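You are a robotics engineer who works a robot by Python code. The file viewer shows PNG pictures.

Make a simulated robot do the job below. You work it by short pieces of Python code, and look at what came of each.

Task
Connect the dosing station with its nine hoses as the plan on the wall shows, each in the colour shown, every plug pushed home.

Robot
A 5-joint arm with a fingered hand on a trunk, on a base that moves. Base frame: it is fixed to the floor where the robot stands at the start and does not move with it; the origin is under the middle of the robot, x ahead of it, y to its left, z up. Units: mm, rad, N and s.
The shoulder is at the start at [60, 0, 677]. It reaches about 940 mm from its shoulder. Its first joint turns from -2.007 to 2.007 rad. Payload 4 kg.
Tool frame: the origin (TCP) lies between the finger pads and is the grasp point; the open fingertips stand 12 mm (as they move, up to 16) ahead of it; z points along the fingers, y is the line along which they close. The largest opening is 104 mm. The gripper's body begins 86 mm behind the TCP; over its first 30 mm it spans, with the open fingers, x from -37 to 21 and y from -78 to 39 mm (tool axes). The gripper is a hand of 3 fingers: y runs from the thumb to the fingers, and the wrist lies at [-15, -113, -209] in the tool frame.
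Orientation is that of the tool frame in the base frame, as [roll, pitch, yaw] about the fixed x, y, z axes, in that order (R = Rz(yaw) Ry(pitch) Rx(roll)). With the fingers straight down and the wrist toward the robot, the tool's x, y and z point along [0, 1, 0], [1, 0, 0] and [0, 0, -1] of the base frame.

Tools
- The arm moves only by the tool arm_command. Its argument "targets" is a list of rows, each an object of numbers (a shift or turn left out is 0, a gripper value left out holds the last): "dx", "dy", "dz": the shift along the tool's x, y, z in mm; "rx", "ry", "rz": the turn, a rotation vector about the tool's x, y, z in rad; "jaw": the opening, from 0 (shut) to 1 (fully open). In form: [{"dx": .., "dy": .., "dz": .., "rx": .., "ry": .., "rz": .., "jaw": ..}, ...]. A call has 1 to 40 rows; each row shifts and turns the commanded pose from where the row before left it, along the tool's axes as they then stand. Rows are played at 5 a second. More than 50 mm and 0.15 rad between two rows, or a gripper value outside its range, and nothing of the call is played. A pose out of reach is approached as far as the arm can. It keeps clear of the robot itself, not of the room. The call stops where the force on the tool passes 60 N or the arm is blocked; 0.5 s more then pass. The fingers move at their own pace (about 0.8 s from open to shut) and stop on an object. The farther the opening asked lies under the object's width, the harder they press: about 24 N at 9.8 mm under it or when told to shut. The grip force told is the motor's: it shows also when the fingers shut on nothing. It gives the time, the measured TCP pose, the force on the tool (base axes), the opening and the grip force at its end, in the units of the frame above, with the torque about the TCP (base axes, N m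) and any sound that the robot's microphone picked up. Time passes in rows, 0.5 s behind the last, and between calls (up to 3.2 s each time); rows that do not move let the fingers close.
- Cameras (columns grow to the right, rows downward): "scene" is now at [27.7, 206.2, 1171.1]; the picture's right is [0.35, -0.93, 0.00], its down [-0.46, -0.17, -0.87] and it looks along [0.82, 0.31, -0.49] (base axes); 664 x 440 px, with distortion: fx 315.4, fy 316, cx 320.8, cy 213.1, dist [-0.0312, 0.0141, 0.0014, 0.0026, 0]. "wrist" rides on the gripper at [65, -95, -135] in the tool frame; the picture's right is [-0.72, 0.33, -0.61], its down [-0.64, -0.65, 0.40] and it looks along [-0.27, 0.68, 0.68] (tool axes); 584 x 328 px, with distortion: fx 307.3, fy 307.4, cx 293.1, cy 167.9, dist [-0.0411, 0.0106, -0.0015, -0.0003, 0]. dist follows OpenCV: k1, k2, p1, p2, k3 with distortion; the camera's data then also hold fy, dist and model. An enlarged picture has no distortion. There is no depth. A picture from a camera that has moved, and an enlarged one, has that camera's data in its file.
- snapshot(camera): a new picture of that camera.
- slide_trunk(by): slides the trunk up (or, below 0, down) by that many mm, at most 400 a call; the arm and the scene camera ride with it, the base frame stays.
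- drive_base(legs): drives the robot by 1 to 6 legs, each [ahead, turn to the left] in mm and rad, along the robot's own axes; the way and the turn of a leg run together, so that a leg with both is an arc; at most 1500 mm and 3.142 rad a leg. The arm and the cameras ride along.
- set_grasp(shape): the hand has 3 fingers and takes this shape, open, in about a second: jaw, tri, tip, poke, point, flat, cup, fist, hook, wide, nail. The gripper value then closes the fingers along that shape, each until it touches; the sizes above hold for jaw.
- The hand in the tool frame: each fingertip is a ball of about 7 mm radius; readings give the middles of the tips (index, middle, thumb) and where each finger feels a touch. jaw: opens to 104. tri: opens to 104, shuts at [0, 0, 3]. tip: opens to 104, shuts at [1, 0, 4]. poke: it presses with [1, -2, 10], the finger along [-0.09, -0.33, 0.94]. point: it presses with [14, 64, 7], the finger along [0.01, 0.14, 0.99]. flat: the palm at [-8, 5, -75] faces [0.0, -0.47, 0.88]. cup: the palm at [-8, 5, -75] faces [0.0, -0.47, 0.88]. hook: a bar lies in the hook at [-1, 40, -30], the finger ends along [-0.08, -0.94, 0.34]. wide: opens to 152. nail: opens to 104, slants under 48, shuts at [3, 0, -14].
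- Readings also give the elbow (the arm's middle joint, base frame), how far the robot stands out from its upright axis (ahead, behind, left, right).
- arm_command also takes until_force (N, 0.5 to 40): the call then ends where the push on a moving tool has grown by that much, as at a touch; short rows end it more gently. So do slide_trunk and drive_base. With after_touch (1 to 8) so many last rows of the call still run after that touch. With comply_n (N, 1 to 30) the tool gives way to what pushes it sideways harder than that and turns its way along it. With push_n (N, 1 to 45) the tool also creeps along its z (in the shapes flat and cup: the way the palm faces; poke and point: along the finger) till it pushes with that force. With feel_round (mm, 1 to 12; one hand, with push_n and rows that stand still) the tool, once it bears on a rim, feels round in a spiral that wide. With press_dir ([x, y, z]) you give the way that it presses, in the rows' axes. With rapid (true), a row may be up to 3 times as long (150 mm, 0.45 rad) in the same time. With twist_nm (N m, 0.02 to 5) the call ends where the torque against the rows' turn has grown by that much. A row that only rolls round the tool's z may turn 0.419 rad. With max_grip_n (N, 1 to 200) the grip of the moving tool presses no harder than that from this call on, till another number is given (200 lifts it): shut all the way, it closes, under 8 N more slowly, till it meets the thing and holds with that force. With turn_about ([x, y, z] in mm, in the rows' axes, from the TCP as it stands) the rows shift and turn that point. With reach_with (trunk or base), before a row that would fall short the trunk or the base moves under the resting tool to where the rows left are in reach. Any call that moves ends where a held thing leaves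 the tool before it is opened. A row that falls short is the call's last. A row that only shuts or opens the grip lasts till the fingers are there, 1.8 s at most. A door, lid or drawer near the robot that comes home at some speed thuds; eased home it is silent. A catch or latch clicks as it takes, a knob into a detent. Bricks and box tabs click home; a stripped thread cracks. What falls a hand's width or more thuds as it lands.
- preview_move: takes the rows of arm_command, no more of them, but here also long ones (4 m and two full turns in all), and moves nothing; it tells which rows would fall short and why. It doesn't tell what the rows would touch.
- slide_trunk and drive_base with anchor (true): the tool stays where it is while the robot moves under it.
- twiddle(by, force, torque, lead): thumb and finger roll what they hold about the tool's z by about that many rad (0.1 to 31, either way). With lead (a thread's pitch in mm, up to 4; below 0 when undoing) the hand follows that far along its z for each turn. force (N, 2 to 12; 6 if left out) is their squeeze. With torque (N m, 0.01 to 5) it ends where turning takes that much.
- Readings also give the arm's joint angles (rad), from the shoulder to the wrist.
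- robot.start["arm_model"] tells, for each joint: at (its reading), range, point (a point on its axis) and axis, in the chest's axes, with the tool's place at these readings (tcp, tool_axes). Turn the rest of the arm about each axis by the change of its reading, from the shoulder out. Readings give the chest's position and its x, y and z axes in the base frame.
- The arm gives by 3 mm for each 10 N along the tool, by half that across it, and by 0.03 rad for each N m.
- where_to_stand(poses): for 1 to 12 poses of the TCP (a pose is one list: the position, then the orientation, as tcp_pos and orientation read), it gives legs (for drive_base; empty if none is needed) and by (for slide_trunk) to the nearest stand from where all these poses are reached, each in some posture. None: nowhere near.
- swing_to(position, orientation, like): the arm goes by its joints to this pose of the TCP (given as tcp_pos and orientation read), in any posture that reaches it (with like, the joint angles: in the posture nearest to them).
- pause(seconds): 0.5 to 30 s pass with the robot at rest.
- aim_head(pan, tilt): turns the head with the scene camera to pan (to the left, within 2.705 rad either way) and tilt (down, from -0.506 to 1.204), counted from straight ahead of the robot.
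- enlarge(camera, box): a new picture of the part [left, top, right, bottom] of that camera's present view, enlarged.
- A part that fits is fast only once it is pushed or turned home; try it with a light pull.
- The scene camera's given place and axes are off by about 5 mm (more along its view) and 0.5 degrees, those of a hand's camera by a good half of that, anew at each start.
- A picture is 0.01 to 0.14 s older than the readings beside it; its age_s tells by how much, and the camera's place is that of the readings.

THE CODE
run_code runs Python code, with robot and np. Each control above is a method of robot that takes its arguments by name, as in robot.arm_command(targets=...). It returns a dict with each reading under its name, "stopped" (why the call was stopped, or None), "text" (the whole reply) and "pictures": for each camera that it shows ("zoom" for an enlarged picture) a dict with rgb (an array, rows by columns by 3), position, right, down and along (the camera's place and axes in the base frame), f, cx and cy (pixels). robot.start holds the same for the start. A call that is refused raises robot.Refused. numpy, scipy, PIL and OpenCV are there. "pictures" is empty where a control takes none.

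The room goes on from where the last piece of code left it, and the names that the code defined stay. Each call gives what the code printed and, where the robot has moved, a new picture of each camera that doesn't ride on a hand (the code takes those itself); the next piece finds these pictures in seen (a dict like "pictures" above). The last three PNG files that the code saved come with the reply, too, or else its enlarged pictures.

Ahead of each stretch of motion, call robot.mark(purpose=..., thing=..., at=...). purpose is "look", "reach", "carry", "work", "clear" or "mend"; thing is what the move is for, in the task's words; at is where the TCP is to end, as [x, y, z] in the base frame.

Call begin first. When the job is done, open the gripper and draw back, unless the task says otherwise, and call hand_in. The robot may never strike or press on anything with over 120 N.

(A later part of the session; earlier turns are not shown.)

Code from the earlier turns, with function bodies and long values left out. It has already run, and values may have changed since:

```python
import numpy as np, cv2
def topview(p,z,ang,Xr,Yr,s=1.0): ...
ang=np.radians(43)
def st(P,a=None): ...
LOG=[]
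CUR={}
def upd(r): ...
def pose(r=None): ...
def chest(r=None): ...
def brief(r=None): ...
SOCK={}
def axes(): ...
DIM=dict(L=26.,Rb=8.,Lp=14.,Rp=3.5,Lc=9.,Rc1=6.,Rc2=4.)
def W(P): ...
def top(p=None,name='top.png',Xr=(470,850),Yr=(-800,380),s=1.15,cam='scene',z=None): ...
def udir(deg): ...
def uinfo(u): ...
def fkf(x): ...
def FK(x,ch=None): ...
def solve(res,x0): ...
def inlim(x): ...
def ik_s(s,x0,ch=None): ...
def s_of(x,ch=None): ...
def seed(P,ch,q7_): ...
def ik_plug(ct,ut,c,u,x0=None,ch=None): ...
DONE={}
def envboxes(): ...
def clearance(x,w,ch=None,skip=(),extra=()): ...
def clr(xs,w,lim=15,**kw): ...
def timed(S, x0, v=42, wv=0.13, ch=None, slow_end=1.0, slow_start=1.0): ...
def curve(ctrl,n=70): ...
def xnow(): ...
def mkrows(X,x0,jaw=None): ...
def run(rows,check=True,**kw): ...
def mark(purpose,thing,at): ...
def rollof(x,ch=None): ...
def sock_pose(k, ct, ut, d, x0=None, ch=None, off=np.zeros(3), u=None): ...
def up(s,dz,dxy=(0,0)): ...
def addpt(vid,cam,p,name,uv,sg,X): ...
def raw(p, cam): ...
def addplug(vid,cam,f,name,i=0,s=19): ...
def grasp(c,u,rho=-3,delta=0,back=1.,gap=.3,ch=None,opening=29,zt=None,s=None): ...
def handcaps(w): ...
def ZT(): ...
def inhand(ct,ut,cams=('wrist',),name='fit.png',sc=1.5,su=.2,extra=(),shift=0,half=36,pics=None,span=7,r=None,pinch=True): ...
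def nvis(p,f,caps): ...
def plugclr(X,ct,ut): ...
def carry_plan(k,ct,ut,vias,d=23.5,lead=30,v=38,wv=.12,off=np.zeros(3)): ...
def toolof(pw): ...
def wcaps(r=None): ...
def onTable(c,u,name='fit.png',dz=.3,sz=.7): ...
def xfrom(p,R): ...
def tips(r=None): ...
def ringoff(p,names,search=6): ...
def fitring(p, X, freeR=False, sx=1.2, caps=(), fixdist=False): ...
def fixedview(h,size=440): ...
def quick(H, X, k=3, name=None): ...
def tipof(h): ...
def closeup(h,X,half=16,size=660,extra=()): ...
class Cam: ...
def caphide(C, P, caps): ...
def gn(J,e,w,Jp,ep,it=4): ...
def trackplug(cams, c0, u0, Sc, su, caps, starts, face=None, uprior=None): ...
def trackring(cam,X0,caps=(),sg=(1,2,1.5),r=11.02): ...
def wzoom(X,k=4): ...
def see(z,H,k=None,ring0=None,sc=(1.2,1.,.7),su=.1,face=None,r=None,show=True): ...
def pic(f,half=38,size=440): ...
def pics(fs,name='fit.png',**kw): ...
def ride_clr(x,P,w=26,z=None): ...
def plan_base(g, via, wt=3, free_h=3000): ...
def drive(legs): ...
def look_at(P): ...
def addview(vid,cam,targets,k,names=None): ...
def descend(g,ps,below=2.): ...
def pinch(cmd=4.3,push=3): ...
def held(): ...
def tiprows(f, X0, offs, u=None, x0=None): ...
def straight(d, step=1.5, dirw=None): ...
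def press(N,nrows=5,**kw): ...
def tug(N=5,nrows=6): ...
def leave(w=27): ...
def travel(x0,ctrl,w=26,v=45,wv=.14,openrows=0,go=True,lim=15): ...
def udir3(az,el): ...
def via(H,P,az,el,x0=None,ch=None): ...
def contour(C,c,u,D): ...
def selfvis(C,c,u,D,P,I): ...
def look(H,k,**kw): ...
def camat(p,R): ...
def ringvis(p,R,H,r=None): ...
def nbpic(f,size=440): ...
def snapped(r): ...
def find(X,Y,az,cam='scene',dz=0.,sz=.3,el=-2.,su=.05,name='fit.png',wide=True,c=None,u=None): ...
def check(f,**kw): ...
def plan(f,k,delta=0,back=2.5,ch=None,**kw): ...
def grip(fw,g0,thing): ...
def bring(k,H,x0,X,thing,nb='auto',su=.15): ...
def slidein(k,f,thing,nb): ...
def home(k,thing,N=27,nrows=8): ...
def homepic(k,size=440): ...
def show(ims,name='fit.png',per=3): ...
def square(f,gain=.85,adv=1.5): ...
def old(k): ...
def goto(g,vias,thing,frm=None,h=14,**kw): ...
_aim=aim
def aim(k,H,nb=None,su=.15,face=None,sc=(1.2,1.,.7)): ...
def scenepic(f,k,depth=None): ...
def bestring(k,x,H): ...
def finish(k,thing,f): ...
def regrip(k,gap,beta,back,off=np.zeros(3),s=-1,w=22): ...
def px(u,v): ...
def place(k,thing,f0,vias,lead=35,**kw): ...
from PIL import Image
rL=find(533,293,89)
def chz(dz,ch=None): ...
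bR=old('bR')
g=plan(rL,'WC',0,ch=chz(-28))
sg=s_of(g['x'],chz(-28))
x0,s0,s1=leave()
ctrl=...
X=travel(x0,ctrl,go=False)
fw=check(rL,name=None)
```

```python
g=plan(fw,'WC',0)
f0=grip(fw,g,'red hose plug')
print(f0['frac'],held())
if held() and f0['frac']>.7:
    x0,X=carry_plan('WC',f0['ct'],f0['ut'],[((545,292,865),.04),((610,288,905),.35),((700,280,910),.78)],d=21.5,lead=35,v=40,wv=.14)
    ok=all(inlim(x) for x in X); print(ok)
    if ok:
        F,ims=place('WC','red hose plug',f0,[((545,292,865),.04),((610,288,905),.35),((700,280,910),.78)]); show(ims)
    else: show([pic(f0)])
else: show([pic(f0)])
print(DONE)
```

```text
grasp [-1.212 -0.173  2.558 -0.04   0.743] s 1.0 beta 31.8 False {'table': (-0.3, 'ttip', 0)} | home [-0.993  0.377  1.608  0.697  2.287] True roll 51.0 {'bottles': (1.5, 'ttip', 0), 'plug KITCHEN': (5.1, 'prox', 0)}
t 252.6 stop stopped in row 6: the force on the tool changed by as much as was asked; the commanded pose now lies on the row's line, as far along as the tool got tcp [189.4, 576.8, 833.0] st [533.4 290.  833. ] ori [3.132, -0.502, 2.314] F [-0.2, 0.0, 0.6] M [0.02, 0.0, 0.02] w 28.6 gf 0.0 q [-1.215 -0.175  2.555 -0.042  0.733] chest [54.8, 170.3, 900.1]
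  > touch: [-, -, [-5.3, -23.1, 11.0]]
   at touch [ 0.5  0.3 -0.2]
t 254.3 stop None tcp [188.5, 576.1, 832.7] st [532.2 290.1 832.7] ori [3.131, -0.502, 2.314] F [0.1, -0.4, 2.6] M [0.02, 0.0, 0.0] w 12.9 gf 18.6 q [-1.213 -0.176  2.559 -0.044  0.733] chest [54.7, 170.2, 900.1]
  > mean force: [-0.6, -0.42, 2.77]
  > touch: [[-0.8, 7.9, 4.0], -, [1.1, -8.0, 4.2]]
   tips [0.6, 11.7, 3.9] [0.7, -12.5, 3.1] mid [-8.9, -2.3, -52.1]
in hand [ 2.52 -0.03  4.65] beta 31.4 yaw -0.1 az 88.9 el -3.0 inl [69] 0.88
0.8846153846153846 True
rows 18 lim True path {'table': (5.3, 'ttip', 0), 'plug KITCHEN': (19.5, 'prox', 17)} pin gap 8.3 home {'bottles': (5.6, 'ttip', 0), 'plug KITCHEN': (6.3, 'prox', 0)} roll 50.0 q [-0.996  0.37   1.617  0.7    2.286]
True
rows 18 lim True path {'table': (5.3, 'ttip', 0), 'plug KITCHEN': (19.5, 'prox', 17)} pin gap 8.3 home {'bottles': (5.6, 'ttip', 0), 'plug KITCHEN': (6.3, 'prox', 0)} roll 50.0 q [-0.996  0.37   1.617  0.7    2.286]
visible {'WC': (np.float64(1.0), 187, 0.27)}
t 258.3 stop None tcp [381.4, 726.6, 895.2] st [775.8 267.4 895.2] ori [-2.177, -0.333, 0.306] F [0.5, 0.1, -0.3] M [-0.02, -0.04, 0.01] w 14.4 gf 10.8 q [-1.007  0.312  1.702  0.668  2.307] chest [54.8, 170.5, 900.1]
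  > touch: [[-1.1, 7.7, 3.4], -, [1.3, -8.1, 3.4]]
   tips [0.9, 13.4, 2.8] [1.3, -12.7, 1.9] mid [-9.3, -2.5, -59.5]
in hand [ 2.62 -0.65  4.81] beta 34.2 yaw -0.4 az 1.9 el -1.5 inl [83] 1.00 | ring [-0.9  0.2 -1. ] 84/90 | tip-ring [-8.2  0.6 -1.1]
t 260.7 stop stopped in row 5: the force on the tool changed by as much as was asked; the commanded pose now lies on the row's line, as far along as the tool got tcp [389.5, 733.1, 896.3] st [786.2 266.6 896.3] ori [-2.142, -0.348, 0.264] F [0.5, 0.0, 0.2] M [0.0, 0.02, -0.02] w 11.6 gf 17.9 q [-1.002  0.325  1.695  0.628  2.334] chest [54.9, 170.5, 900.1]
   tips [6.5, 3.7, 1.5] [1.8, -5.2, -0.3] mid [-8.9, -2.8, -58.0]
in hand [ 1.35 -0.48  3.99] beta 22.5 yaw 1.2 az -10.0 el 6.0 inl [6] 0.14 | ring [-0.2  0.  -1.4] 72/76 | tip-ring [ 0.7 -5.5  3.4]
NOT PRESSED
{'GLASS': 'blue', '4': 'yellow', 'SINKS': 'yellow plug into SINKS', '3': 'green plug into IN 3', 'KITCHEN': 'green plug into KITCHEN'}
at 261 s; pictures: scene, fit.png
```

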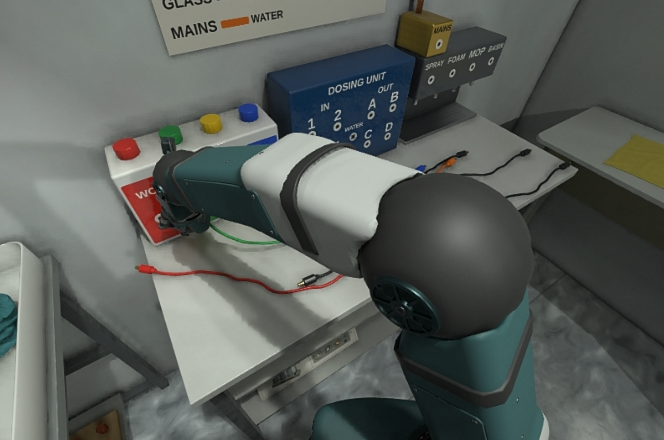

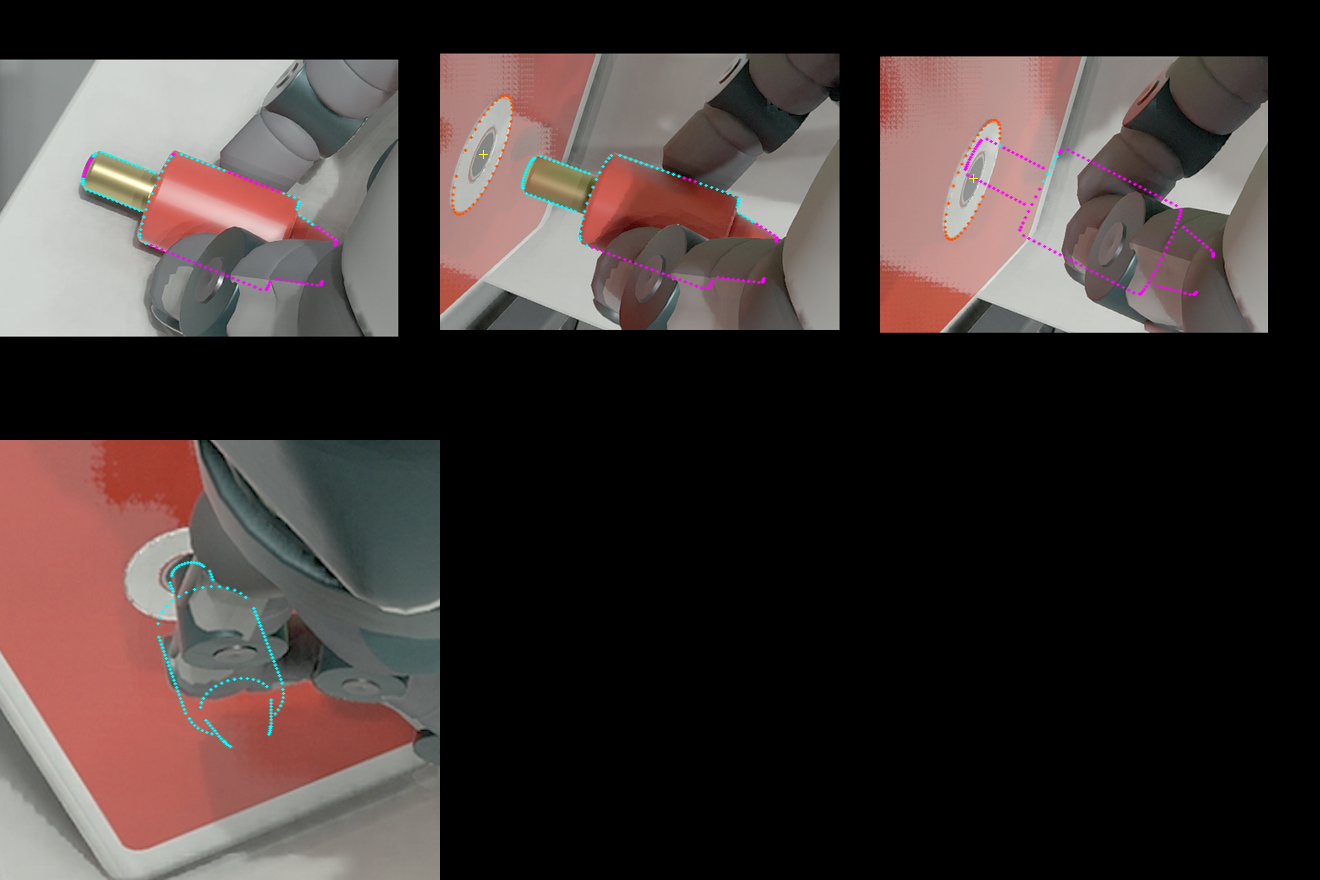

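```python
top(Xr=(470,850),Yr=(-300,400),s=1.9)
print(px(147,269))
P=px(147,269)
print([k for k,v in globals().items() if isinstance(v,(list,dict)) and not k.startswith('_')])
print(CUR['text'])
```

```text
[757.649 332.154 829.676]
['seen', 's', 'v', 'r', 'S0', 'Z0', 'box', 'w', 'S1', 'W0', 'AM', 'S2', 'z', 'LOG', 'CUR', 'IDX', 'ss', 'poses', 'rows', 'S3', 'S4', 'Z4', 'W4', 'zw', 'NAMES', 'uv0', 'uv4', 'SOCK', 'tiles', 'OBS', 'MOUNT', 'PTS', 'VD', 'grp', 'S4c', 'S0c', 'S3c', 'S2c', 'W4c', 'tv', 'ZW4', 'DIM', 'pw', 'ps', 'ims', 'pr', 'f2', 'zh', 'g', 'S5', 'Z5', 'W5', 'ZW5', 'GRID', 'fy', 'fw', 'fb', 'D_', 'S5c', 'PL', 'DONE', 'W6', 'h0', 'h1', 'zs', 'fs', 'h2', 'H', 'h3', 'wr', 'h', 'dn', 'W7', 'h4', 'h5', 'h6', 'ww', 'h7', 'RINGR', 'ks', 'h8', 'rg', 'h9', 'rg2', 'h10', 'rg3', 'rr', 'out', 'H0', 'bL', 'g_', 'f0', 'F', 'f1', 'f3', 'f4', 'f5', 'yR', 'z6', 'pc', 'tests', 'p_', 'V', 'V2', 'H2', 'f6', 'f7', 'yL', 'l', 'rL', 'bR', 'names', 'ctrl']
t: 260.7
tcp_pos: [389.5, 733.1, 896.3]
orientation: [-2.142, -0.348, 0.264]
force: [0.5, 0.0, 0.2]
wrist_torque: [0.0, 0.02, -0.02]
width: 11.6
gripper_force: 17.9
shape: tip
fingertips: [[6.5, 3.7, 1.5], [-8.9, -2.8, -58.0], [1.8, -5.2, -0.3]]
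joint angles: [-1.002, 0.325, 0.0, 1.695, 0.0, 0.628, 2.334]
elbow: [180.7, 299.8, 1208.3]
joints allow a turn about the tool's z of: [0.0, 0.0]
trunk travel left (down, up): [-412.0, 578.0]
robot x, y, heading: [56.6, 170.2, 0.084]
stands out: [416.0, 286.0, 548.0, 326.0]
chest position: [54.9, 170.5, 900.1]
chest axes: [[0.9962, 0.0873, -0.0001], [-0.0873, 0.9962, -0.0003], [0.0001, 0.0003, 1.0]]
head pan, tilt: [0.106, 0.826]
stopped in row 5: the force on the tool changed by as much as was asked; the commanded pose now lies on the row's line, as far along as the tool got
at 261 s; pictures: top.png
```

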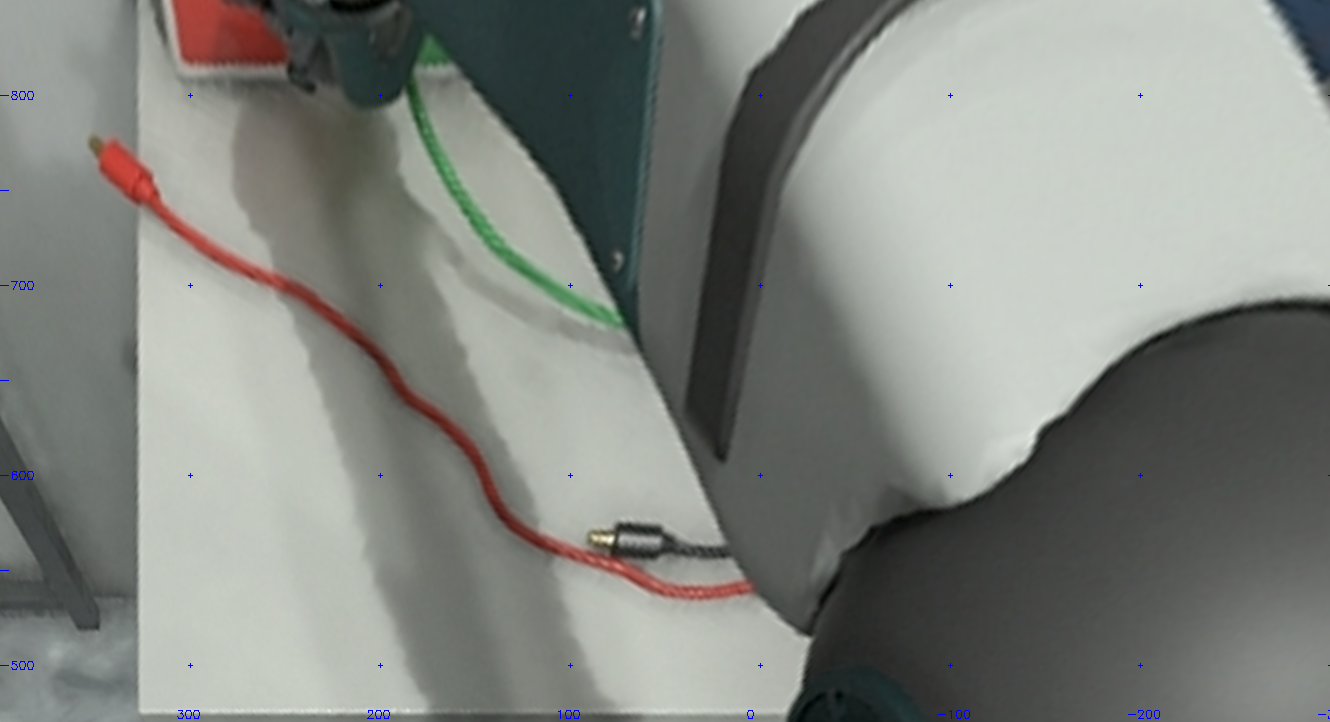

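```python
print(len(LOG),type(LOG[0]))
import re
def line(r):
    t=r['text'] if isinstance(r,dict) else str(r)
    g=lambda k:(re.search(r'^'+k+r': (.*)$',t,re.M) or [None,None])[1]
    last=t.strip().split('\n')[-1]
    return f"t {g('t')} w {g('width')} gf {g('gripper_force')} F {g('force')} tips {g('fingertips')} touch {g('touch')} {g('heard') or ''} {last[:22] if last.startswith('stop') else ''}"
for r in LOG:
    try:
        if r['gripper_force']>3: print(line(r))
    except Exception as e: print(e); break
```

```text
] touch [[5.5, 4.3, 6.2], [-9.4, 6.5, 4.3], [-0.6, -9.3, 4.2]]  
t 30.9 w 0.0 gf 22.1 F [0.0, 0.0, 0.1] tips [[5.5, 3.8, 4.5], [-10.6, 4.3, 2.4], [-1.5, -6.0, 2.7]] touch None  stopped in row 6: the 
t 37.4 w 8.9 gf 23.9 F [0.4, 1.1, 0.7] tips [[0.8, 11.1, 3.9], [-7.5, -3.4, -54.2], [-0.9, -14.3, 3.0]] touch [[1.0, 6.6, 4.8], -, [-1.0, -9.4, 4.3]]  
t 39.1 w 8.9 gf 24.6 F [-0.2, 0.1, 0.2] tips [[0.8, 11.1, 3.9], [-7.9, -2.9, -57.9], [0.1, -14.5, 3.1]] touch [[1.0, 6.9, 4.3], -, [-0.9, -8.5, 4.0]]  
t 43.9 w 8.7 gf 24.1 F [-0.3, -0.7, 0.4] tips [[0.8, 11.1, 3.9], [-7.9, -2.9, -57.9], [0.7, -12.3, 2.1]] touch [[-0.2, 7.0, 5.3], -, [-0.1, -8.7, 4.1]]  
t 45.2 w 0.1 gf 23.7 F [0.2, -0.2, 0.3] tips [[2.8, 2.6, 4.3], [-9.0, -2.9, -47.9], [-0.8, -6.4, 2.7]] touch None  
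t 53.0 w 10.0 gf 7.7 F [-0.3, -0.6, 3.1] tips [[1.1, 10.6, 3.8], [-9.3, -3.3, -53.3], [1.4, -15.1, 3.1]] touch [[1.0, 6.7, 3.9], -, [-0.6, -12.1, 4.7]]  
t 54.8 w 11.9 gf 3.7 F [0.2, -0.2, -0.2] tips [[0.8, 11.6, 4.5], [-9.0, -2.3, -55.2], [1.4, -15.1, 3.1]] touch [[1.1, 7.1, 4.2], -, [0.2, -9.3, 3.0]]  
t 59.0 w 11.9 gf 3.7 F [0.3, -0.1, -0.1] tips [[0.8, 11.6, 4.5], [-9.0, -2.3, -55.2], [1.4, -15.1, 3.1]] touch [[1.5, 7.2, 4.3], -, [0.3, -9.3, 3.8]]  
t 61.3 w 10.6 gf 5.9 F [0.0, -0.5, 0.6] tips [[0.8, 11.6, 4.5], [-8.7, -1.9, -58.9], [1.4, -15.1, 3.1]] touch [[1.6, 6.9, 4.3], -, [0.7, -8.8, 2.9]]  
t 64.4 w 10.4 gf 6.0 F [-0.7, 0.2, 0.4] tips [[0.8, 11.6, 4.5], [-8.7, -1.9, -58.9], [0.1, -15.2, 3.2]] touch [[-0.2, 7.2, 3.7], -, [0.5, -8.9, 4.4]]  
t 75.7 w 11.8 gf 5.9 F [-0.3, -0.8, -0.4] tips [[0.8, 11.6, 4.5], [-7.6, -2.0, -58.5], [0.1, -15.2, 3.2]] touch [[-0.2, 7.0, 3.4], -, [1.5, -8.8, 2.4]]  
t 86.4 w 11.7 gf 6.1 F [-1.4, 0.5, 0.8] tips [[0.8, 11.6, 4.5], [-7.6, -2.0, -58.5], [0.1, -15.2, 3.2]] touch [[0.4, 6.6, 3.4], -, [0.5, -10.0, 3.4]]  
t 94.5 w 12.3 gf 8.0 F [-1.6, -1.1, -0.5] tips [[0.7, 10.6, 3.8], [-7.6, -2.0, -58.5], [0.5, -13.5, 4.0]] touch [[-0.3, 7.0, 4.0], -, [0.0, -9.8, 4.0]]  stopped in row 10: the
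t 115.1 w 16.2 gf 24.2 F [-0.9, 1.1, 3.5] tips [[2.8, 11.9, 2.6], [-8.0, -3.0, -57.0], [0.0, -12.8, 1.9]] touch [[2.1, 9.5, 2.9], -, [-0.2, -9.4, 3.1]]  
t 118.8 w 15.2 gf 23.9 F [-0.1, 0.7, 0.5] tips [[0.5, 11.6, 2.8], [-8.0, -3.3, -58.5], [1.8, -13.0, 2.4]] touch [[1.4, 9.6, 2.8], -, [1.1, -8.3, 2.6]]  
t 121.3 w 15.2 gf 24.7 F [2.2, 1.3, 1.3] tips [[0.5, 11.6, 2.8], [-8.0, -3.3, -58.5], [2.0, -12.9, 1.3]] touch [[1.2, 8.9, 2.9], -, [2.1, -8.5, 3.0]]  stopped in row 6: the 
t 123.8 w 15.6 gf 24.1 F [-5.4, -5.0, 1.6] tips [[0.5, 11.6, 2.8], [-8.0, -3.3, -58.5], [-0.9, -12.5, 1.5]] touch [[1.1, 8.1, 1.8], -, [0.7, -8.2, 1.8]]  stopped in row 8: the 
t 125.1 w 15.6 gf 24.4 F [-12.6, -13.3, 0.8] tips [[1.5, 12.6, 3.1], [-8.0, -3.3, -58.5], [-1.5, -11.7, 2.1]] touch [[-0.1, 8.8, 2.0], -, [-0.1, -7.6, 1.7]]  
t 127.0 w 15.7 gf 24.2 F [-12.9, -16.0, 4.1] tips [[1.5, 12.6, 3.1], [-8.0, -3.3, -58.5], [-4.2, -10.6, 1.9]] touch [[0.4, 9.4, 3.1], -, [-5.0, -6.8, 0.5]] snap 
t 128.3 w 15.7 gf 24.3 F [6.8, 4.0, 3.0] tips [[1.5, 12.6, 3.1], [-8.0, -3.3, -58.5], [-1.7, -12.0, 2.1]] touch [[1.5, 9.6, 2.4], -, [-2.1, -6.5, 1.9]]  
t 138.1 w 8.8 gf 11.1 F [0.5, 0.1, 4.9] tips [[-0.7, 10.7, 5.5], [-8.4, -3.0, -51.7], [-0.5, -14.9, 2.9]] touch [[1.3, 9.2, 6.0], -, [1.6, -8.7, 4.3]]  
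t 138.7 w 7.7 gf 24.4 F [0.3, 0.9, 2.8] tips [[0.6, 11.3, 5.0], [-8.6, -3.1, -57.2], [0.2, -14.3, 2.4]] touch [[0.6, 7.7, 5.4], -, [1.1, -9.4, 3.7]]  
t 142.9 w 8.1 gf 10.6 F [-0.1, -0.3, 0.3] tips [[0.6, 11.3, 5.0], [-7.9, -2.0, -59.2], [2.0, -12.8, 2.7]] touch [[0.3, 7.2, 3.9], -, [2.2, -8.6, 3.0]]  
t 151.6 w 8.2 gf 10.5 F [0.5, -0.5, -0.5] tips [[0.6, 11.3, 5.0], [-7.9, -2.0, -59.2], [1.4, -13.9, 3.3]] touch [[0.4, 7.2, 3.7], -, [0.9, -8.2, 3.3]]  
t 154.4 w 7.7 gf 17.8 F [2.3, 1.1, 1.5] tips [[1.8, 10.6, 4.8], [-8.2, -2.3, -58.7], [1.4, -13.9, 3.3]] touch [[1.5, 7.5, 4.7], -, [2.0, -8.2, 3.2]]  stopped in row 5: the 
t 156.4 w 7.5 gf 24.1 F [-17.1, -11.6, -0.2] tips [[1.3, 10.8, 4.5], [-8.4, -1.4, -59.5], [5.6, -14.3, 2.4]] touch [[1.0, 6.5, 3.5], -, [6.0, -9.4, 3.0]]  
t 161.6 w 12.7 gf 24.1 F [1.6, 0.4, 1.5] tips [[2.6, 11.3, 4.1], [-9.2, -4.3, -53.5], [0.1, -12.6, 1.9]] touch [[2.0, 8.9, 4.0], -, [0.0, -8.4, 2.2]]  
t 163.4 w 12.9 gf 24.0 F [-16.3, -13.8, -0.5] tips [[0.6, 13.6, 4.1], [-8.4, -2.8, -57.7], [3.5, -12.3, 1.9]] touch [[0.4, 9.6, 3.7], -, [3.3, -8.0, 2.1]] snap 
t 164.9 w 12.6 gf 24.0 F [4.3, 4.6, 2.6] tips [[2.1, 12.7, 4.2], [-8.4, -2.8, -57.7], [2.3, -12.1, 2.2]] touch [[1.4, 9.7, 3.6], -, [1.9, -7.0, 2.0]]  
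t 184.1 w 8.6 gf 24.1 F [0.2, -1.3, 2.6] tips [[0.7, 11.1, 5.1], [-8.5, -2.8, -48.3], [0.8, -16.1, 4.2]] touch [[-0.2, 7.4, 5.2], -, [-1.1, -11.9, 5.9]]  
t 187.3 w 11.9 gf 11.0 F [0.7, -0.3, 0.6] tips [[1.1, 10.4, 3.7], [-8.7, -1.6, -59.0], [2.5, -15.1, 3.0]] touch [[1.4, 7.5, 5.5], -, [1.9, -9.2, 4.4]]  
t 189.9 w 10.2 gf 18.7 F [-0.7, -1.9, 0.1] tips [[1.1, 10.4, 3.7], [-8.7, -1.6, -59.0], [1.7, -13.5, 1.9]] touch [[0.1, 6.6, 3.9], -, [0.9, -9.3, 2.7]]  stopped in row 6: the 
t 190.7 w 9.5 gf 23.4 F [-0.2, -4.1, -2.3] tips [[1.2, 12.2, 4.1], [-8.7, -1.6, -59.0], [2.4, -12.3, 1.5]] touch [[0.0, 8.0, 5.2], -, [1.1, -8.3, 4.2]]  
t 193.2 w 8.7 gf 12.3 F [-5.3, -18.2, 6.7] tips [[0.8, 8.0, 2.9], [-8.7, -1.6, -59.0], [2.7, -8.9, 0.7]] touch [[0.2, 6.9, 8.8], -, [-1.5, -6.8, 6.3]] snap 
t 194.6 w 10.7 gf 4.2 F [8.1, -3.1, 3.1] tips [[1.4, 8.9, 4.1], [-8.9, -3.2, -52.5], [3.6, -8.6, 1.3]] touch [[0.1, 4.5, 5.8], -, [0.5, -6.0, 4.7]]  
t 205.6 w 9.0 gf 24.0 F [0.7, 1.4, 2.8] tips [[1.2, 12.7, 3.7], [-9.1, -3.3, -52.4], [-0.1, -13.9, 2.4]] touch [[0.0, 8.6, 5.3], -, [-0.5, -8.0, 3.4]]  
t 210.5 w 9.0 gf 10.7 F [-0.1, -0.7, 0.2] tips [[1.9, 12.1, 5.3], [-8.0, -2.4, -58.9], [0.1, -13.4, 2.8]] touch [[1.0, 8.5, 4.7], -, [0.9, -8.3, 2.9]]  
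t 212.3 w 10.0 gf 17.4 F [1.5, -1.6, 2.3] tips [[6.9, 8.9, 3.3], [-8.0, -2.4, -58.9], [1.4, -13.0, 3.5]] touch [[7.7, 7.9, 2.8], -, [1.6, -7.8, 3.2]]  stopped in row 6: the 
t 214.7 w 8.4 gf 23.9 F [-15.0, -13.0, -0.4] tips [[0.6, 9.5, 3.8], [-8.0, -2.4, -58.9], [5.6, -11.1, 1.2]] touch [[0.4, 10.5, 4.0], -, [6.2, -5.9, 3.7]]  
t 215.9 w 8.5 gf 24.3 F [-17.1, -13.2, 2.2] tips [[0.6, 9.5, 3.8], [-8.0, -2.4, -58.9], [8.8, -11.0, 1.9]] touch [[1.5, 9.4, 3.6], -, [8.3, -5.9, 2.7]]  
t 220.4 w 8.9 gf 23.5 F [-0.8, 0.9, 0.0] tips [[1.0, 11.0, 4.0], [-8.6, -3.0, -52.8], [-0.9, -12.3, 4.3]] touch [[1.5, 7.1, 3.8], -, [1.1, -9.1, 4.2]]  
t 222.1 w 8.9 gf 24.2 F [-16.6, -10.5, 0.7] tips [[1.0, 11.0, 4.0], [-9.4, -2.8, -58.3], [2.2, -12.6, 1.7]] touch [[0.8, 8.0, 5.5], -, [2.2, -9.0, 2.8]] snap 
t 223.5 w 8.6 gf 24.3 F [3.3, 5.7, 0.6] tips [[0.7, 12.1, 4.8], [-8.7, -2.2, -58.5], [-0.9, -13.4, 0.9]] touch [[0.7, 7.9, 5.1], -, [0.8, -7.6, 3.1]]  
t 233.8 w 12.2 gf 10.7 F [-0.5, 1.0, 0.8] tips [[0.1, 12.9, 4.3], [-8.0, -2.4, -52.3], [0.9, -12.9, 3.2]] touch [[0.1, 8.7, 2.8], -, [0.5, -8.6, 4.0]]  
t 237.4 w 12.0 gf 10.7 F [-0.2, 0.7, 1.0] tips [[0.1, 12.9, 4.3], [-8.9, -1.1, -58.8], [-0.6, -14.2, 3.0]] touch [[-0.2, 8.4, 4.4], -, [0.9, -8.2, 2.8]]  
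t 240.1 w 11.4 gf 21.4 F [-0.3, 0.7, -0.3] tips [[0.9, 12.4, 4.0], [-8.9, -1.1, -58.8], [0.3, -12.8, 3.4]] touch [[-0.1, 9.0, 3.4], -, [1.0, -7.6, 2.6]]  stopped in row 6: the 
t 241.8 w 12.1 gf 24.6 F [-11.1, -12.5, 0.5] tips [[-0.2, 12.6, 3.2], [-9.2, -1.9, -58.7], [-1.9, -12.1, 2.6]] touch [[0.1, 9.5, 2.9], -, [-1.7, -7.5, 2.0]] snap 
t 243.4 w 12.1 gf 24.0 F [2.6, 4.6, 1.3] tips [[0.9, 12.3, 2.8], [-9.2, -1.9, -58.7], [2.4, -12.7, 2.6]] touch [[1.3, 8.3, 3.9], -, [1.9, -8.0, 2.8]]  
t 254.3 w 12.9 gf 18.6 F [0.1, -0.4, 2.6] tips [[0.6, 11.7, 3.9], [-8.9, -2.3, -52.1], [0.7, -12.5, 3.1]] touch [[-0.8, 7.9, 4.0], -, [1.1, -8.0, 4.2]]  
t 258.3 w 14.4 gf 10.8 F [0.5, 0.1, -0.3] tips [[0.9, 13.4, 2.8], [-9.3, -2.5, -59.5], [1.3, -12.7, 1.9]] touch [[-1.1, 7.7, 3.4], -, [1.3, -8.1, 3.4]]  
t 260.7 w 11.6 gf 17.9 F [0.5, 0.0, 0.2] tips [[6.5, 3.7, 1.5], [-8.9, -2.8, -58.0], [1.8, -5.2, -0.3]] touch None  stopped in row 5: the
at 261 s; pictures: none, as the robot has not moved
```

```python
f1,f2=F[1],F[2]
print(f2.keys()); print(DIM)
for k in f2:
    if k not in('pics','E','im','D'): print(k, np.round(f2[k],2) if isinstance(f2[k],np.ndarray) else (f2[k] if not isinstance(f2[k],(dict,list,tuple)) else type(f2[k])))
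import dis,io
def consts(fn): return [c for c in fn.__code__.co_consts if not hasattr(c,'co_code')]
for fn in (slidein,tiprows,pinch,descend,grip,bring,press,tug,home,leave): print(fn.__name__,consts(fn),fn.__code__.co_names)
print(line(LOG[-2])); print(LOG[-1]['text'][-300:])
```

```text
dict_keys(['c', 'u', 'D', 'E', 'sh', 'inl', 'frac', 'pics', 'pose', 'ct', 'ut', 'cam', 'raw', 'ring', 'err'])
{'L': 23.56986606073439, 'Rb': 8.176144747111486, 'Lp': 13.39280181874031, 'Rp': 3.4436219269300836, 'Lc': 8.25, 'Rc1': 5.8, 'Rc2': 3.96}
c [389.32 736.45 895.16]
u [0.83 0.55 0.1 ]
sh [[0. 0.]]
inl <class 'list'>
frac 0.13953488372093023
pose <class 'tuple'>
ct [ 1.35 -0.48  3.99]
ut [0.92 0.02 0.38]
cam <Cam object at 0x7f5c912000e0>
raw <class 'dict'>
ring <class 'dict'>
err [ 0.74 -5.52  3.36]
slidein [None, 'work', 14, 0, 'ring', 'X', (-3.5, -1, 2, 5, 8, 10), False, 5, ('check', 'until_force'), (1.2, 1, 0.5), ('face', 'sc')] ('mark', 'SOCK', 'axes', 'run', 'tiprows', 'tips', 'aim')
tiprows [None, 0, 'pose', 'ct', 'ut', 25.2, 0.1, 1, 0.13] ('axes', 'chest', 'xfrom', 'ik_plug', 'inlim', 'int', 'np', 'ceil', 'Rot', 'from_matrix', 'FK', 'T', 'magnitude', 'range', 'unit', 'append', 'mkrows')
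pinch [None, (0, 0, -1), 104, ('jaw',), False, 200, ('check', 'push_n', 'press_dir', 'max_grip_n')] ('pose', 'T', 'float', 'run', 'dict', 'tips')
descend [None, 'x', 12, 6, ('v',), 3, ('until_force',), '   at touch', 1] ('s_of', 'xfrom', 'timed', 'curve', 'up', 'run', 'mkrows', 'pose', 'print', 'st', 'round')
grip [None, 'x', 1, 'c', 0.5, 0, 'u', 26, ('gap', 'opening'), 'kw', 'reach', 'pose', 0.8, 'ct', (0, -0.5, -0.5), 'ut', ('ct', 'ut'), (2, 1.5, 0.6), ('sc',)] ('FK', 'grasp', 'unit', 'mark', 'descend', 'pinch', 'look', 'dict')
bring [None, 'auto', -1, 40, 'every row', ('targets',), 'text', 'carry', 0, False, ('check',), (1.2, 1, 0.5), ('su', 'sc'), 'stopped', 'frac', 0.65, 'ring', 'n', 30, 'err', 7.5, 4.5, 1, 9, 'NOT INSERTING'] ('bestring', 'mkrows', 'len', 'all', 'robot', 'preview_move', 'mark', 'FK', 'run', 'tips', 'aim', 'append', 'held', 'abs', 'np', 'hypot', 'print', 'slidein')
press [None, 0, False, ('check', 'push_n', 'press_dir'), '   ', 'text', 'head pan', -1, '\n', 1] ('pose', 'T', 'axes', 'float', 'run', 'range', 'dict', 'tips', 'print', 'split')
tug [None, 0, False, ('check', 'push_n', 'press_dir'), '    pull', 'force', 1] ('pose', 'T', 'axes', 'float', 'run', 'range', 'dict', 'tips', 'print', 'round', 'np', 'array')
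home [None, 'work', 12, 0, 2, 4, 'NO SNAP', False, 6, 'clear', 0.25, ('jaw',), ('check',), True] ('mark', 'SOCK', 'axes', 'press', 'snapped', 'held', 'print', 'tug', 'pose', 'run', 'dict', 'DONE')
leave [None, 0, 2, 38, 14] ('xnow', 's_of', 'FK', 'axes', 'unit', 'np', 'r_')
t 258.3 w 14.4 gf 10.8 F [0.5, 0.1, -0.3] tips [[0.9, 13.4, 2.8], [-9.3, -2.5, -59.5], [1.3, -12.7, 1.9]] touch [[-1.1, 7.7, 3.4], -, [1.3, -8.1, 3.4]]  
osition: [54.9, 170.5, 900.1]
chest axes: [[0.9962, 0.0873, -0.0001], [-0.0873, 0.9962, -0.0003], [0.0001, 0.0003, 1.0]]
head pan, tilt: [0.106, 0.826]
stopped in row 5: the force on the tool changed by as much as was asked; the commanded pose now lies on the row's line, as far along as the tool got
at 261 s; pictures: none, as the robot has not moved
```

```python
p2,R2=f2['pose']; A=np.array(axes())
tip=p2+R2@(f1['ct']+25.2*f1['ut'])
print('pred tip-ring',np.round(A@(tip-f2['ring']['X']),2),'u',uinfo(R2@f1['ut']))
p1,R1=f1['pose']; print('before',np.round(A@(p1+R1@(f1['ct']+25.2*f1['ut'])-f1['ring']['X']),2))
print(np.round(st(f1['ring']['X']),2),np.round(st(f2['ring']['X']),2),np.round(st(p1),2),np.round(st(p2),2))
fl=find(760,335,45,dz=-2,sz=4,el=-10,su=.3)
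import dis
dis.dis(slidein); dis.dis(tiprows)
```

```text
FORWARD             1 (to L2)
       L1:     LOAD_FAST                3 (u)
       L2:     STORE_FAST               3 (u)
               LOAD_GLOBAL              3 (chest + NULL)
               CALL                     0
               STORE_FAST_LOAD_FAST   100 (ch, x0)
               POP_JUMP_IF_NOT_NONE    11 (to L3)
               LOAD_GLOBAL              5 (xfrom + NULL)
               LOAD_FAST                0 (f)
               LOAD_CONST               2 ('pose')
               BINARY_SUBSCR
               CALL_FUNCTION_EX         0
               JUMP_FORWARD             1 (to L4)
       L3:     LOAD_FAST                4 (x0)
       L4:     STORE_FAST_LOAD_FAST    68 (x0, x0)
               STORE_FAST               7 (x)
               BUILD_LIST               0
               STORE_FAST               8 (X)

 13            LOAD_FAST                2 (offs)
               GET_ITER
       L5:     EXTENDED_ARG             1
               FOR_ITER               336 (to L10)
               STORE_FAST               9 (o)

 14            LOAD_GLOBAL              7 (ik_plug + NULL)
               LOAD_FAST                0 (f)
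               LOAD_CONST               3 ('ct')
               BINARY_SUBSCR
               LOAD_FAST                0 (f)
               LOAD_CONST               4 ('ut')
               BINARY_SUBSCR
               LOAD_FAST_LOAD_FAST     25 (X0, o)
               LOAD_FAST                5 (n)
               BINARY_OP                5 (*)
               BINARY_OP                0 (+)
               LOAD_CONST               5 (25.2)
               LOAD_FAST                3 (u)
               BINARY_OP                5 (*)
               BINARY_OP               10 (-)
               LOAD_FAST_LOAD_FAST     55 (u, x)
               LOAD_FAST                6 (ch)
               CALL                     6
               UNPACK_SEQUENCE          2
               STORE_FAST_STORE_FAST  171 (x1, e)
               LOAD_FAST               11 (e)
               LOAD_CONST               6 (0.1)
               COMPARE_OP              18 (bool(<))
               POP_JUMP_IF_FALSE       16 (to L6)
               LOAD_GLOBAL              9 (inlim + NULL)
               LOAD_FAST               10 (x1)
               CALL                     1
               TO_BOOL
               POP_JUMP_IF_TRUE         8 (to L7)
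       L6:     LOAD_ASSERTION_ERROR
               LOAD_FAST_LOAD_FAST    171 (x1, e)
               BUILD_TUPLE              2
               CALL                     0
               RAISE_VARARGS            1

 15    L7:     LOAD_GLOBAL             11 (int + NULL)
               LOAD_GLOBAL             12 (np)
               LOAD_ATTR               15 (ceil + NULL|self)
               LOAD_GLOBAL             16 (Rot)
               LOAD_ATTR               19 (from_matrix + NULL|self)
               LOAD_GLOBAL             21 (FK + NULL)
               LOAD_FAST_LOAD_FAST    118 (x, ch)
               CALL                     2
               LOAD_CONST               7 (1)
               BINARY_SUBSCR
               LOAD_ATTR               22 (T)
               LOAD_GLOBAL             21 (FK + NULL)
               LOAD_FAST_LOAD_FAST    166 (x1, ch)
               CALL                     2
               LOAD_CONST               7 (1)
               BINARY_SUBSCR
               BINARY_OP                4 (@)
               CALL                     1
               LOAD_ATTR               25 (magnitude + NULL|self)
               CALL                     0
               LOAD_CONST               8 (0.13)
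               BINARY_OP               11 (/)
               CALL                     1
               CALL                     1
               STORE_FAST              12 (m)

 16            LOAD_GLOBAL             27 (range + NULL)
               LOAD_CONST               7 (1)
               LOAD_FAST               12 (m)
               CALL                     2
               GET_ITER
       L8:     FOR_ITER               130 (to L9)
               STORE_FAST              13 (i)

 17            LOAD_FAST_LOAD_FAST    220 (i, m)
               BINARY_OP               11 (/)
               STORE_FAST              14 (a)
               LOAD_GLOBAL             21 (FK + NULL)
               LOAD_FAST_LOAD_FAST    118 (x, ch)
               CALL                     2
               UNPACK_SEQUENCE          2
               STORE_FAST              15 (p)
               STORE_FAST              16 (R)
               LOAD_FAST               16 (R)
               LOAD_FAST                0 (f)
               LOAD_CONST               4 ('ut')
               BINARY_SUBSCR
               BINARY_OP                4 (@)
               STORE_FAST              17 (ua)
               LOAD_FAST               15 (p)
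               LOAD_FAST               16 (R)
               LOAD_FAST                0 (f)
               LOAD_CONST               3 ('ct')
               BINARY_SUBSCR
               BINARY_OP                4 (@)
               BINARY_OP                0 (+)
               LOAD_CONST               5 (25.2)
               LOAD_FAST               17 (ua)
               BINARY_OP                5 (*)
               BINARY_OP                0 (+)
               STORE_FAST              18 (ta)
               LOAD_GLOBAL             29 (unit + NULL)
               LOAD_FAST               17 (ua)
               LOAD_CONST               7 (1)
               LOAD_FAST               14 (a)
               BINARY_OP               10 (-)
               BINARY_OP                5 (*)
               LOAD_FAST_LOAD_FAST     62 (u, a)
               BINARY_OP                5 (*)
               BINARY_OP                0 (+)
               CALL                     1
               STORE_FAST              19 (uu)

 18            LOAD_FAST                8 (X)
               LOAD_ATTR               31 (append + NULL|self)
               LOAD_GLOBAL              7 (ik_plug + NULL)
               LOAD_FAST                0 (f)
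               LOAD_CONST               3 ('ct')
               BINARY_SUBSCR
               LOAD_FAST                0 (f)
               LOAD_CONST               4 ('ut')
               BINARY_SUBSCR
               LOAD_FAST               18 (ta)
               LOAD_CONST               7 (1)
               LOAD_FAST               14 (a)
               BINARY_OP               10 (-)
               BINARY_OP                5 (*)
               LOAD_FAST_LOAD_FAST     25 (X0, o)
               LOAD_FAST                5 (n)
               BINARY_OP                5 (*)
               BINARY_OP                0 (+)
               LOAD_FAST               14 (a)
               BINARY_OP                5 (*)
               BINARY_OP                0 (+)
               LOAD_CONST               5 (25.2)
               LOAD_FAST               19 (uu)
               BINARY_OP                5 (*)
               BINARY_OP               10 (-)
               LOAD_FAST               19 (uu)
               LOAD_FAST_LOAD_FAST    118 (x, ch)
               CALL                     6
               LOAD_CONST               1 (0)
               BINARY_SUBSCR
               CALL                     1
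               POP_TOP
               JUMP_BACKWARD          132 (to L8)

 16    L9:     END_FOR
               POP_TOP

 19            LOAD_FAST                8 (X)
               LOAD_ATTR               31 (append + NULL|self)
               LOAD_FAST               10 (x1)
               CALL                     1
               POP_TOP
               LOAD_FAST               10 (x1)
               STORE_FAST               7 (x)
               EXTENDED_ARG             1
               JUMP_BACKWARD          339 (to L5)

 13   L10:     END_FOR
               POP_TOP

 20            LOAD_GLOBAL             33 (mkrows + NULL)
               LOAD_FAST_LOAD_FAST    132 (X, x0)
               CALL                     2
               RETURN_VALUE
at 261 s; pictures: fit.png
```

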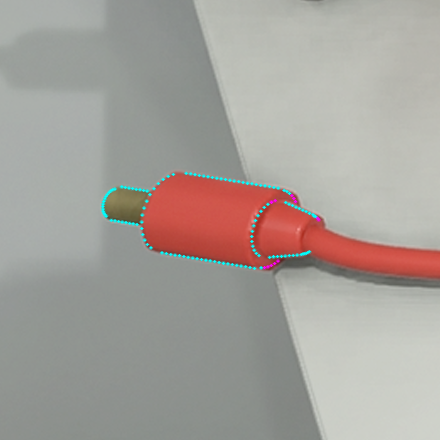

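```python
print('pred tip-ring',np.round(A@(tip-f2['ring']['X']),2),'u',uinfo(R2@f1['ut']))
print('before',np.round(A@(p1+R1@(f1['ct']+25.2*f1['ut'])-f1['ring']['X']),2))
print(np.round(st(f1['ring']['X']),2),np.round(st(f2['ring']['X']),2),np.round(st(p1),2),np.round(st(p2),2))
print(np.round(st(fl['c']),1),uinfo(fl['u']),fl['frac'])
print(f1['ring'].keys())
```

```text
pred tip-ring [ 2.78 -1.    0.94] u az 0.2 el 0.1
before [-8.24  0.61 -1.1 ]
[811.6  270.44 894.75] [812.29 270.3  894.43] [773.41 267.74 895.55] [785.   266.84 896.35]
[761.3 334.7 827.9] az 46.9 el -2.3 0.9103448275862069
dict_keys(['X', 'n', 'of', 'pts'])
at 261 s; pictures: none, as the robot has not moved
```

```python
def enter(k,f,thing,nb=None):
    a=axes()[0]; u=f['pose'][1]@f['ut']
    e=np.hypot(*f['err'][1:]); d0=f['err'][0]
    offs=[o for o in (-1.5,-0.2,1.0,2.4,4,6,8,9.5) if o>d0+.3]
    run(tiprows(f,f['ring']['X'],offs,u=u),check=False,until_force=3.5); tips()
    return aim(k,f,nb,face=f['ring']['X'],sc=(1.2,1,.5))
def slidein(k,f,thing,nb):
    mark('work',thing,SOCK[k]-14*axes()[0])
    run(tiprows(f,f['ring']['X'],(-5.5,-3.5)),check=False,until_force=4)
    f=aim(k,f,nb,sc=(1.2,1,.5)); MID.append(f)
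    if not held() or f['frac']<.65 or np.hypot(*f['err'][1:])>2.6 or f['err'][0]>-1.0:
        print('STOP BEFORE THE BORE'); return f
    return enter(k,f,thing,nb)
MID=[]
print(px(418,171),px(409,240),px(456,161))
bo=old('bR'); print(np.round(st(bo['c']),1),uinfo(bo['u']))
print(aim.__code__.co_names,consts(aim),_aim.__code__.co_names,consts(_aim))
im=Image.fromarray(robot.enlarge(camera='scene',box=[370,120,520,220])['pictures']['zoom']['rgb']); im.save('z.png')
```

```text
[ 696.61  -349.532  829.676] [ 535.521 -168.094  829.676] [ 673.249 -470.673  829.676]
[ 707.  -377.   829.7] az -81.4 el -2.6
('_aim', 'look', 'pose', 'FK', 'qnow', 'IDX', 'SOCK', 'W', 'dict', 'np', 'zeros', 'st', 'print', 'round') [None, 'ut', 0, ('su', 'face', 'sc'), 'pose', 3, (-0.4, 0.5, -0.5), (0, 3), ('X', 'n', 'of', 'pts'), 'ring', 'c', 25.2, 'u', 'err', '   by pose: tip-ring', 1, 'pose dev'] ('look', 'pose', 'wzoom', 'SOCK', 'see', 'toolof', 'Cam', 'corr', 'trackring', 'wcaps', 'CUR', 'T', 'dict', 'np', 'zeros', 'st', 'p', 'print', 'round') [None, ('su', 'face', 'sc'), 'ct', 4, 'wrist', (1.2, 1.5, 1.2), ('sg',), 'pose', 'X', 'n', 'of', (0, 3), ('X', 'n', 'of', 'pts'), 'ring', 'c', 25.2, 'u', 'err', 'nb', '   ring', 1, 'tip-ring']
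at 261 s; pictures: z.png
```

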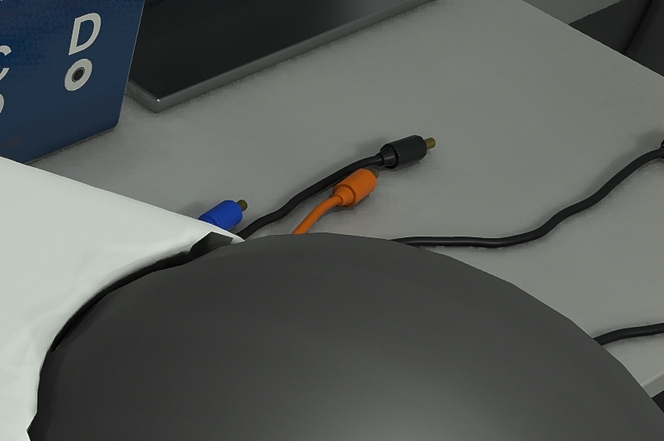

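```python
bR=find(706,-372,-81)
for d in (-8,-7,-6): g=plan(bR,'2',d)
rRo=old('rR'); print(np.round(st(rRo['c']),1),uinfo(rRo['u']))
for d in (-4,0,4): plan(rRo,'1',d)
```

```text
plug [ 701.9 -363.   829.7] az -75.8 el -10.4 [89] 0.67 shift [-4.1  9.  -0. ]
grasp [-0.017  0.421  1.866 -0.123 -1.038] s -1.0 beta 56.0 True {'table': (0.2, 'ttip', 0)} | home [-0.38   0.212  1.761  0.407 -2.687] True roll 69.0 {'unit': (1.3, 'ttip', 0)}
grasp [-0.018  0.419  1.885 -0.164 -1.067] s -1.0 beta 57.9 True {'table': (0.2, 'ttip', 0)} | home [-0.378  0.205  1.785  0.367 -2.735] True roll 71.0 {'unit': (1.3, 'ttip', 0)}
grasp [-0.02   0.418  1.905 -0.21  -1.098] s -1.0 beta 60.0 True {'table': (0.1, 'ttip', 0)} | home [-0.375  0.198  1.811  0.326 -2.788] True roll 73.0 {'unit': (1.3, 'ttip', 0)}
[ 534.7 -176.7  829.7] az -89.1 el -1.2
grasp [-0.101 -0.181  2.491  0.069 -0.661] s -1.0 beta 26.3 True {'table': (0.0, 'ttip', 0)} | home [-0.506  0.405  1.298  1.071 -2.033] True roll 44.0 {'unit': (1.0, 'ttip', 0)}
grasp [-0.109 -0.193  2.523  0.013 -0.748] s -1.0 beta 30.4 True {'table': (0.2, 'ttip', 0)} | home [-0.506  0.361  1.38   0.979 -2.088] True roll 45.0 {'unit': (1.1, 'ttip', 0)}
grasp [-0.117 -0.205  2.561 -0.06  -0.838] s -1.0 beta 35.0 False {'table': (0.3, 'ttip', 0)} | home [-0.505  0.315  1.466  0.877 -2.153] True roll 47.0 {'unit': (1.1, 'ttip', 0)}
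at 261 s; pictures: fit.png
```

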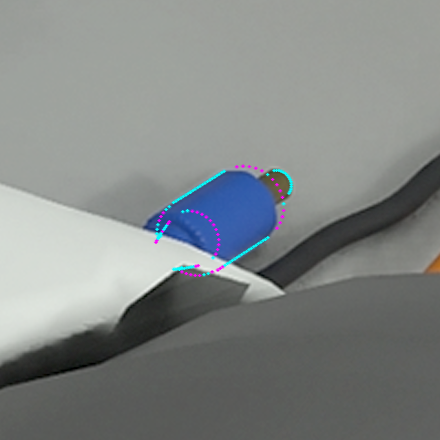

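```python
ims=[]
for Y,az in ((-355,-76),(-358,-80),(-352,-72)):
    f=find(699,Y,az,su=.02,name=None); ims.append(f['im']); 
    if len(ims)==1: bR=f
show(ims)
```

```text
plug [ 701.2 -358.8  829.7] az -80.9 el -2.5 [99] 0.71 shift [ 2.2 -3.8  0. ]
plug [ 701.3 -358.8  829.7] az -80.8 el -2.5 [101] 0.73 shift [ 2.3 -0.8  0. ]
plug [ 701.3 -358.9  829.7] az -80.9 el -2.6 [99] 0.71 shift [ 2.3 -6.9  0. ]
at 261 s; pictures: fit.png
```

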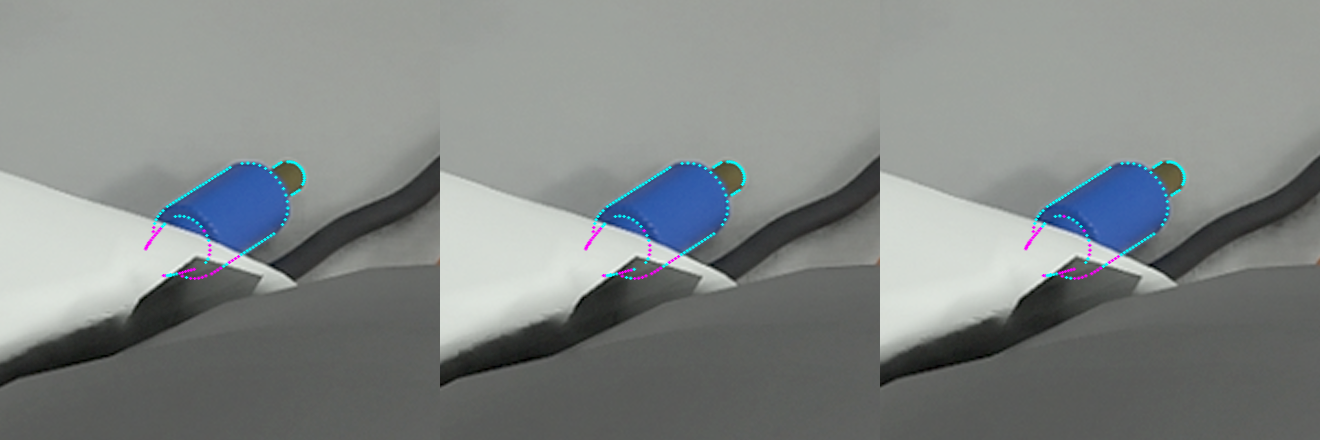

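```python
def near(f,half=55,s=6,name='near.png',p=None,cam='scene',z=3):
    c=st(f['c']); p=p if p is not None else f['pics'][0]
    p=p.p if hasattr(p,'p') else p
    im=topview(p,ZT()+z,ang,(c[0]-half,c[0]+half),(c[1]-half,c[1]+half),s)
    im=np.ascontiguousarray(np.clip(255*(im/255.)**.75,0,255).astype(np.uint8))
    P=lambda X:(int((c[1]+half-X[1])*s),int((c[0]+half-X[0])*s))
    u=np.array(axes())@f['u']; n=np.array([-u[1],u[0],0])
    cv2.line(im,P(c-12*u),P(c+25*u),(0,255,255),1)
    for d in (-22,22): cv2.circle(im,P(c-2.5*u+d*n),int(7.5*s),(255,255,0),1)
    return im
print(type(bR['pics'][0]), ang)
Image.fromarray(near(bR)).save('near.png')
```

```text
<class 'dict'> 0.7555058501022597
at 261 s; pictures: near.png
```

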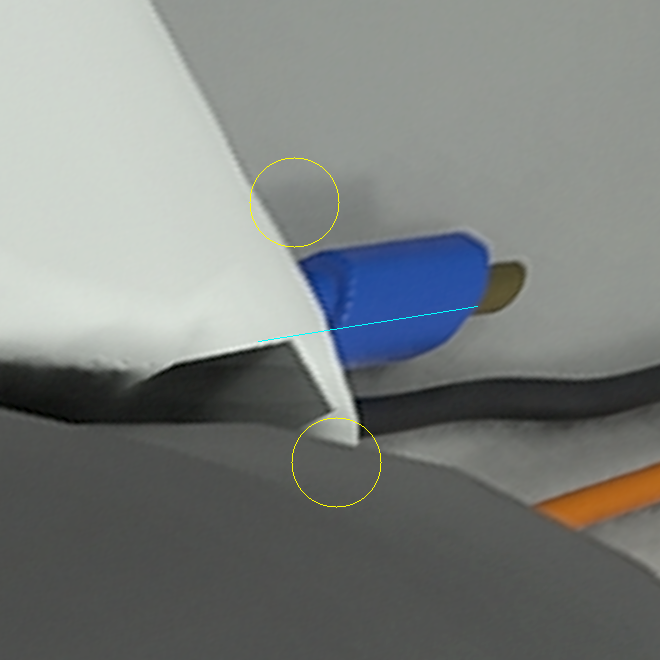

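```python
x0,s0,s1=leave(); print(np.round(st(s0[:3]),1),s0[3:],np.round(st(s1[:3]),1))
sv=np.r_[W((590,170,945)),2.35,0.9]
ctrl=[s0,np.r_[W((745,245,920)),s0[3:]+.1*(sv-s0)[3:]],np.r_[W((660,205,945)),s0[3:]+.6*(sv-s0)[3:]],sv]
X=travel(x0,ctrl,go=False); print(np.round(X[-1],2))
if all(inlim(x) for x in X):
    mark('clear','red hose plug',sv[:3]); travel(x0,ctrl,w=28)
    top()
```

```text
[786.3 266.8 896.8] [2.652 2.333] [772.3 236.8 920.1]
rows 14 lim False {'plug KITCHEN': (12.3, 'prox', 0)}
[-0.88 -0.4   2.39  0.36  0.9 ]
at 261 s; pictures: none, as the robot has not moved
```

```python
sv=np.r_[W((615,160,925)),2.35,0.9]
ctrl=[s0,np.r_[W((745,245,920)),s0[3:]+.1*(sv-s0)[3:]],np.r_[W((670,205,935)),s0[3:]+.6*(sv-s0)[3:]],sv]
X=travel(x0,ctrl,go=False); print(np.round(X[-1],2))
if all(inlim(x) for x in X):
    mark('clear','red hose plug',sv[:3]); travel(x0,ctrl,w=28)
    top()
```

```text
rows 14 lim False {'plug KITCHEN': (12.2, 'prox', 0)}
[-0.84 -0.3   2.37  0.28  0.9 ]
at 261 s; pictures: none, as the robot has not moved
```

```python
sv=np.r_[W((630,165,920)),2.42,0.9]
ctrl=[s0,np.r_[W((745,245,920)),s0[3:]+.1*(sv-s0)[3:]],np.r_[W((680,205,932)),s0[3:]+.6*(sv-s0)[3:]],sv]
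X=travel(x0,ctrl,go=False); print(np.round(X[-1],2))
if all(inlim(x) for x in X):
    mark('clear','red hose plug',sv[:3]); travel(x0,ctrl,w=28)
    top()
```

```text
rows 14 lim True {'plug KITCHEN': (12.2, 'prox', 0)}
[-0.85 -0.22  2.29  0.35  0.9 ]
rows 14 lim True {'plug KITCHEN': (12.0, 'prox', 0)}
t 264.2 stop None tcp [344.6, 552.2, 920.6] st [629.5 165.7 920.6] ori [-2.991, -0.54, 1.746] F [-0.2, 1.1, 0.1] M [0.01, -0.02, 0.04] w 28.7 gf 0.1 q [-0.85  -0.222  2.285  0.361  0.901] chest [54.8, 170.4, 900.1]
at 264 s; pictures: scene, top.png
```

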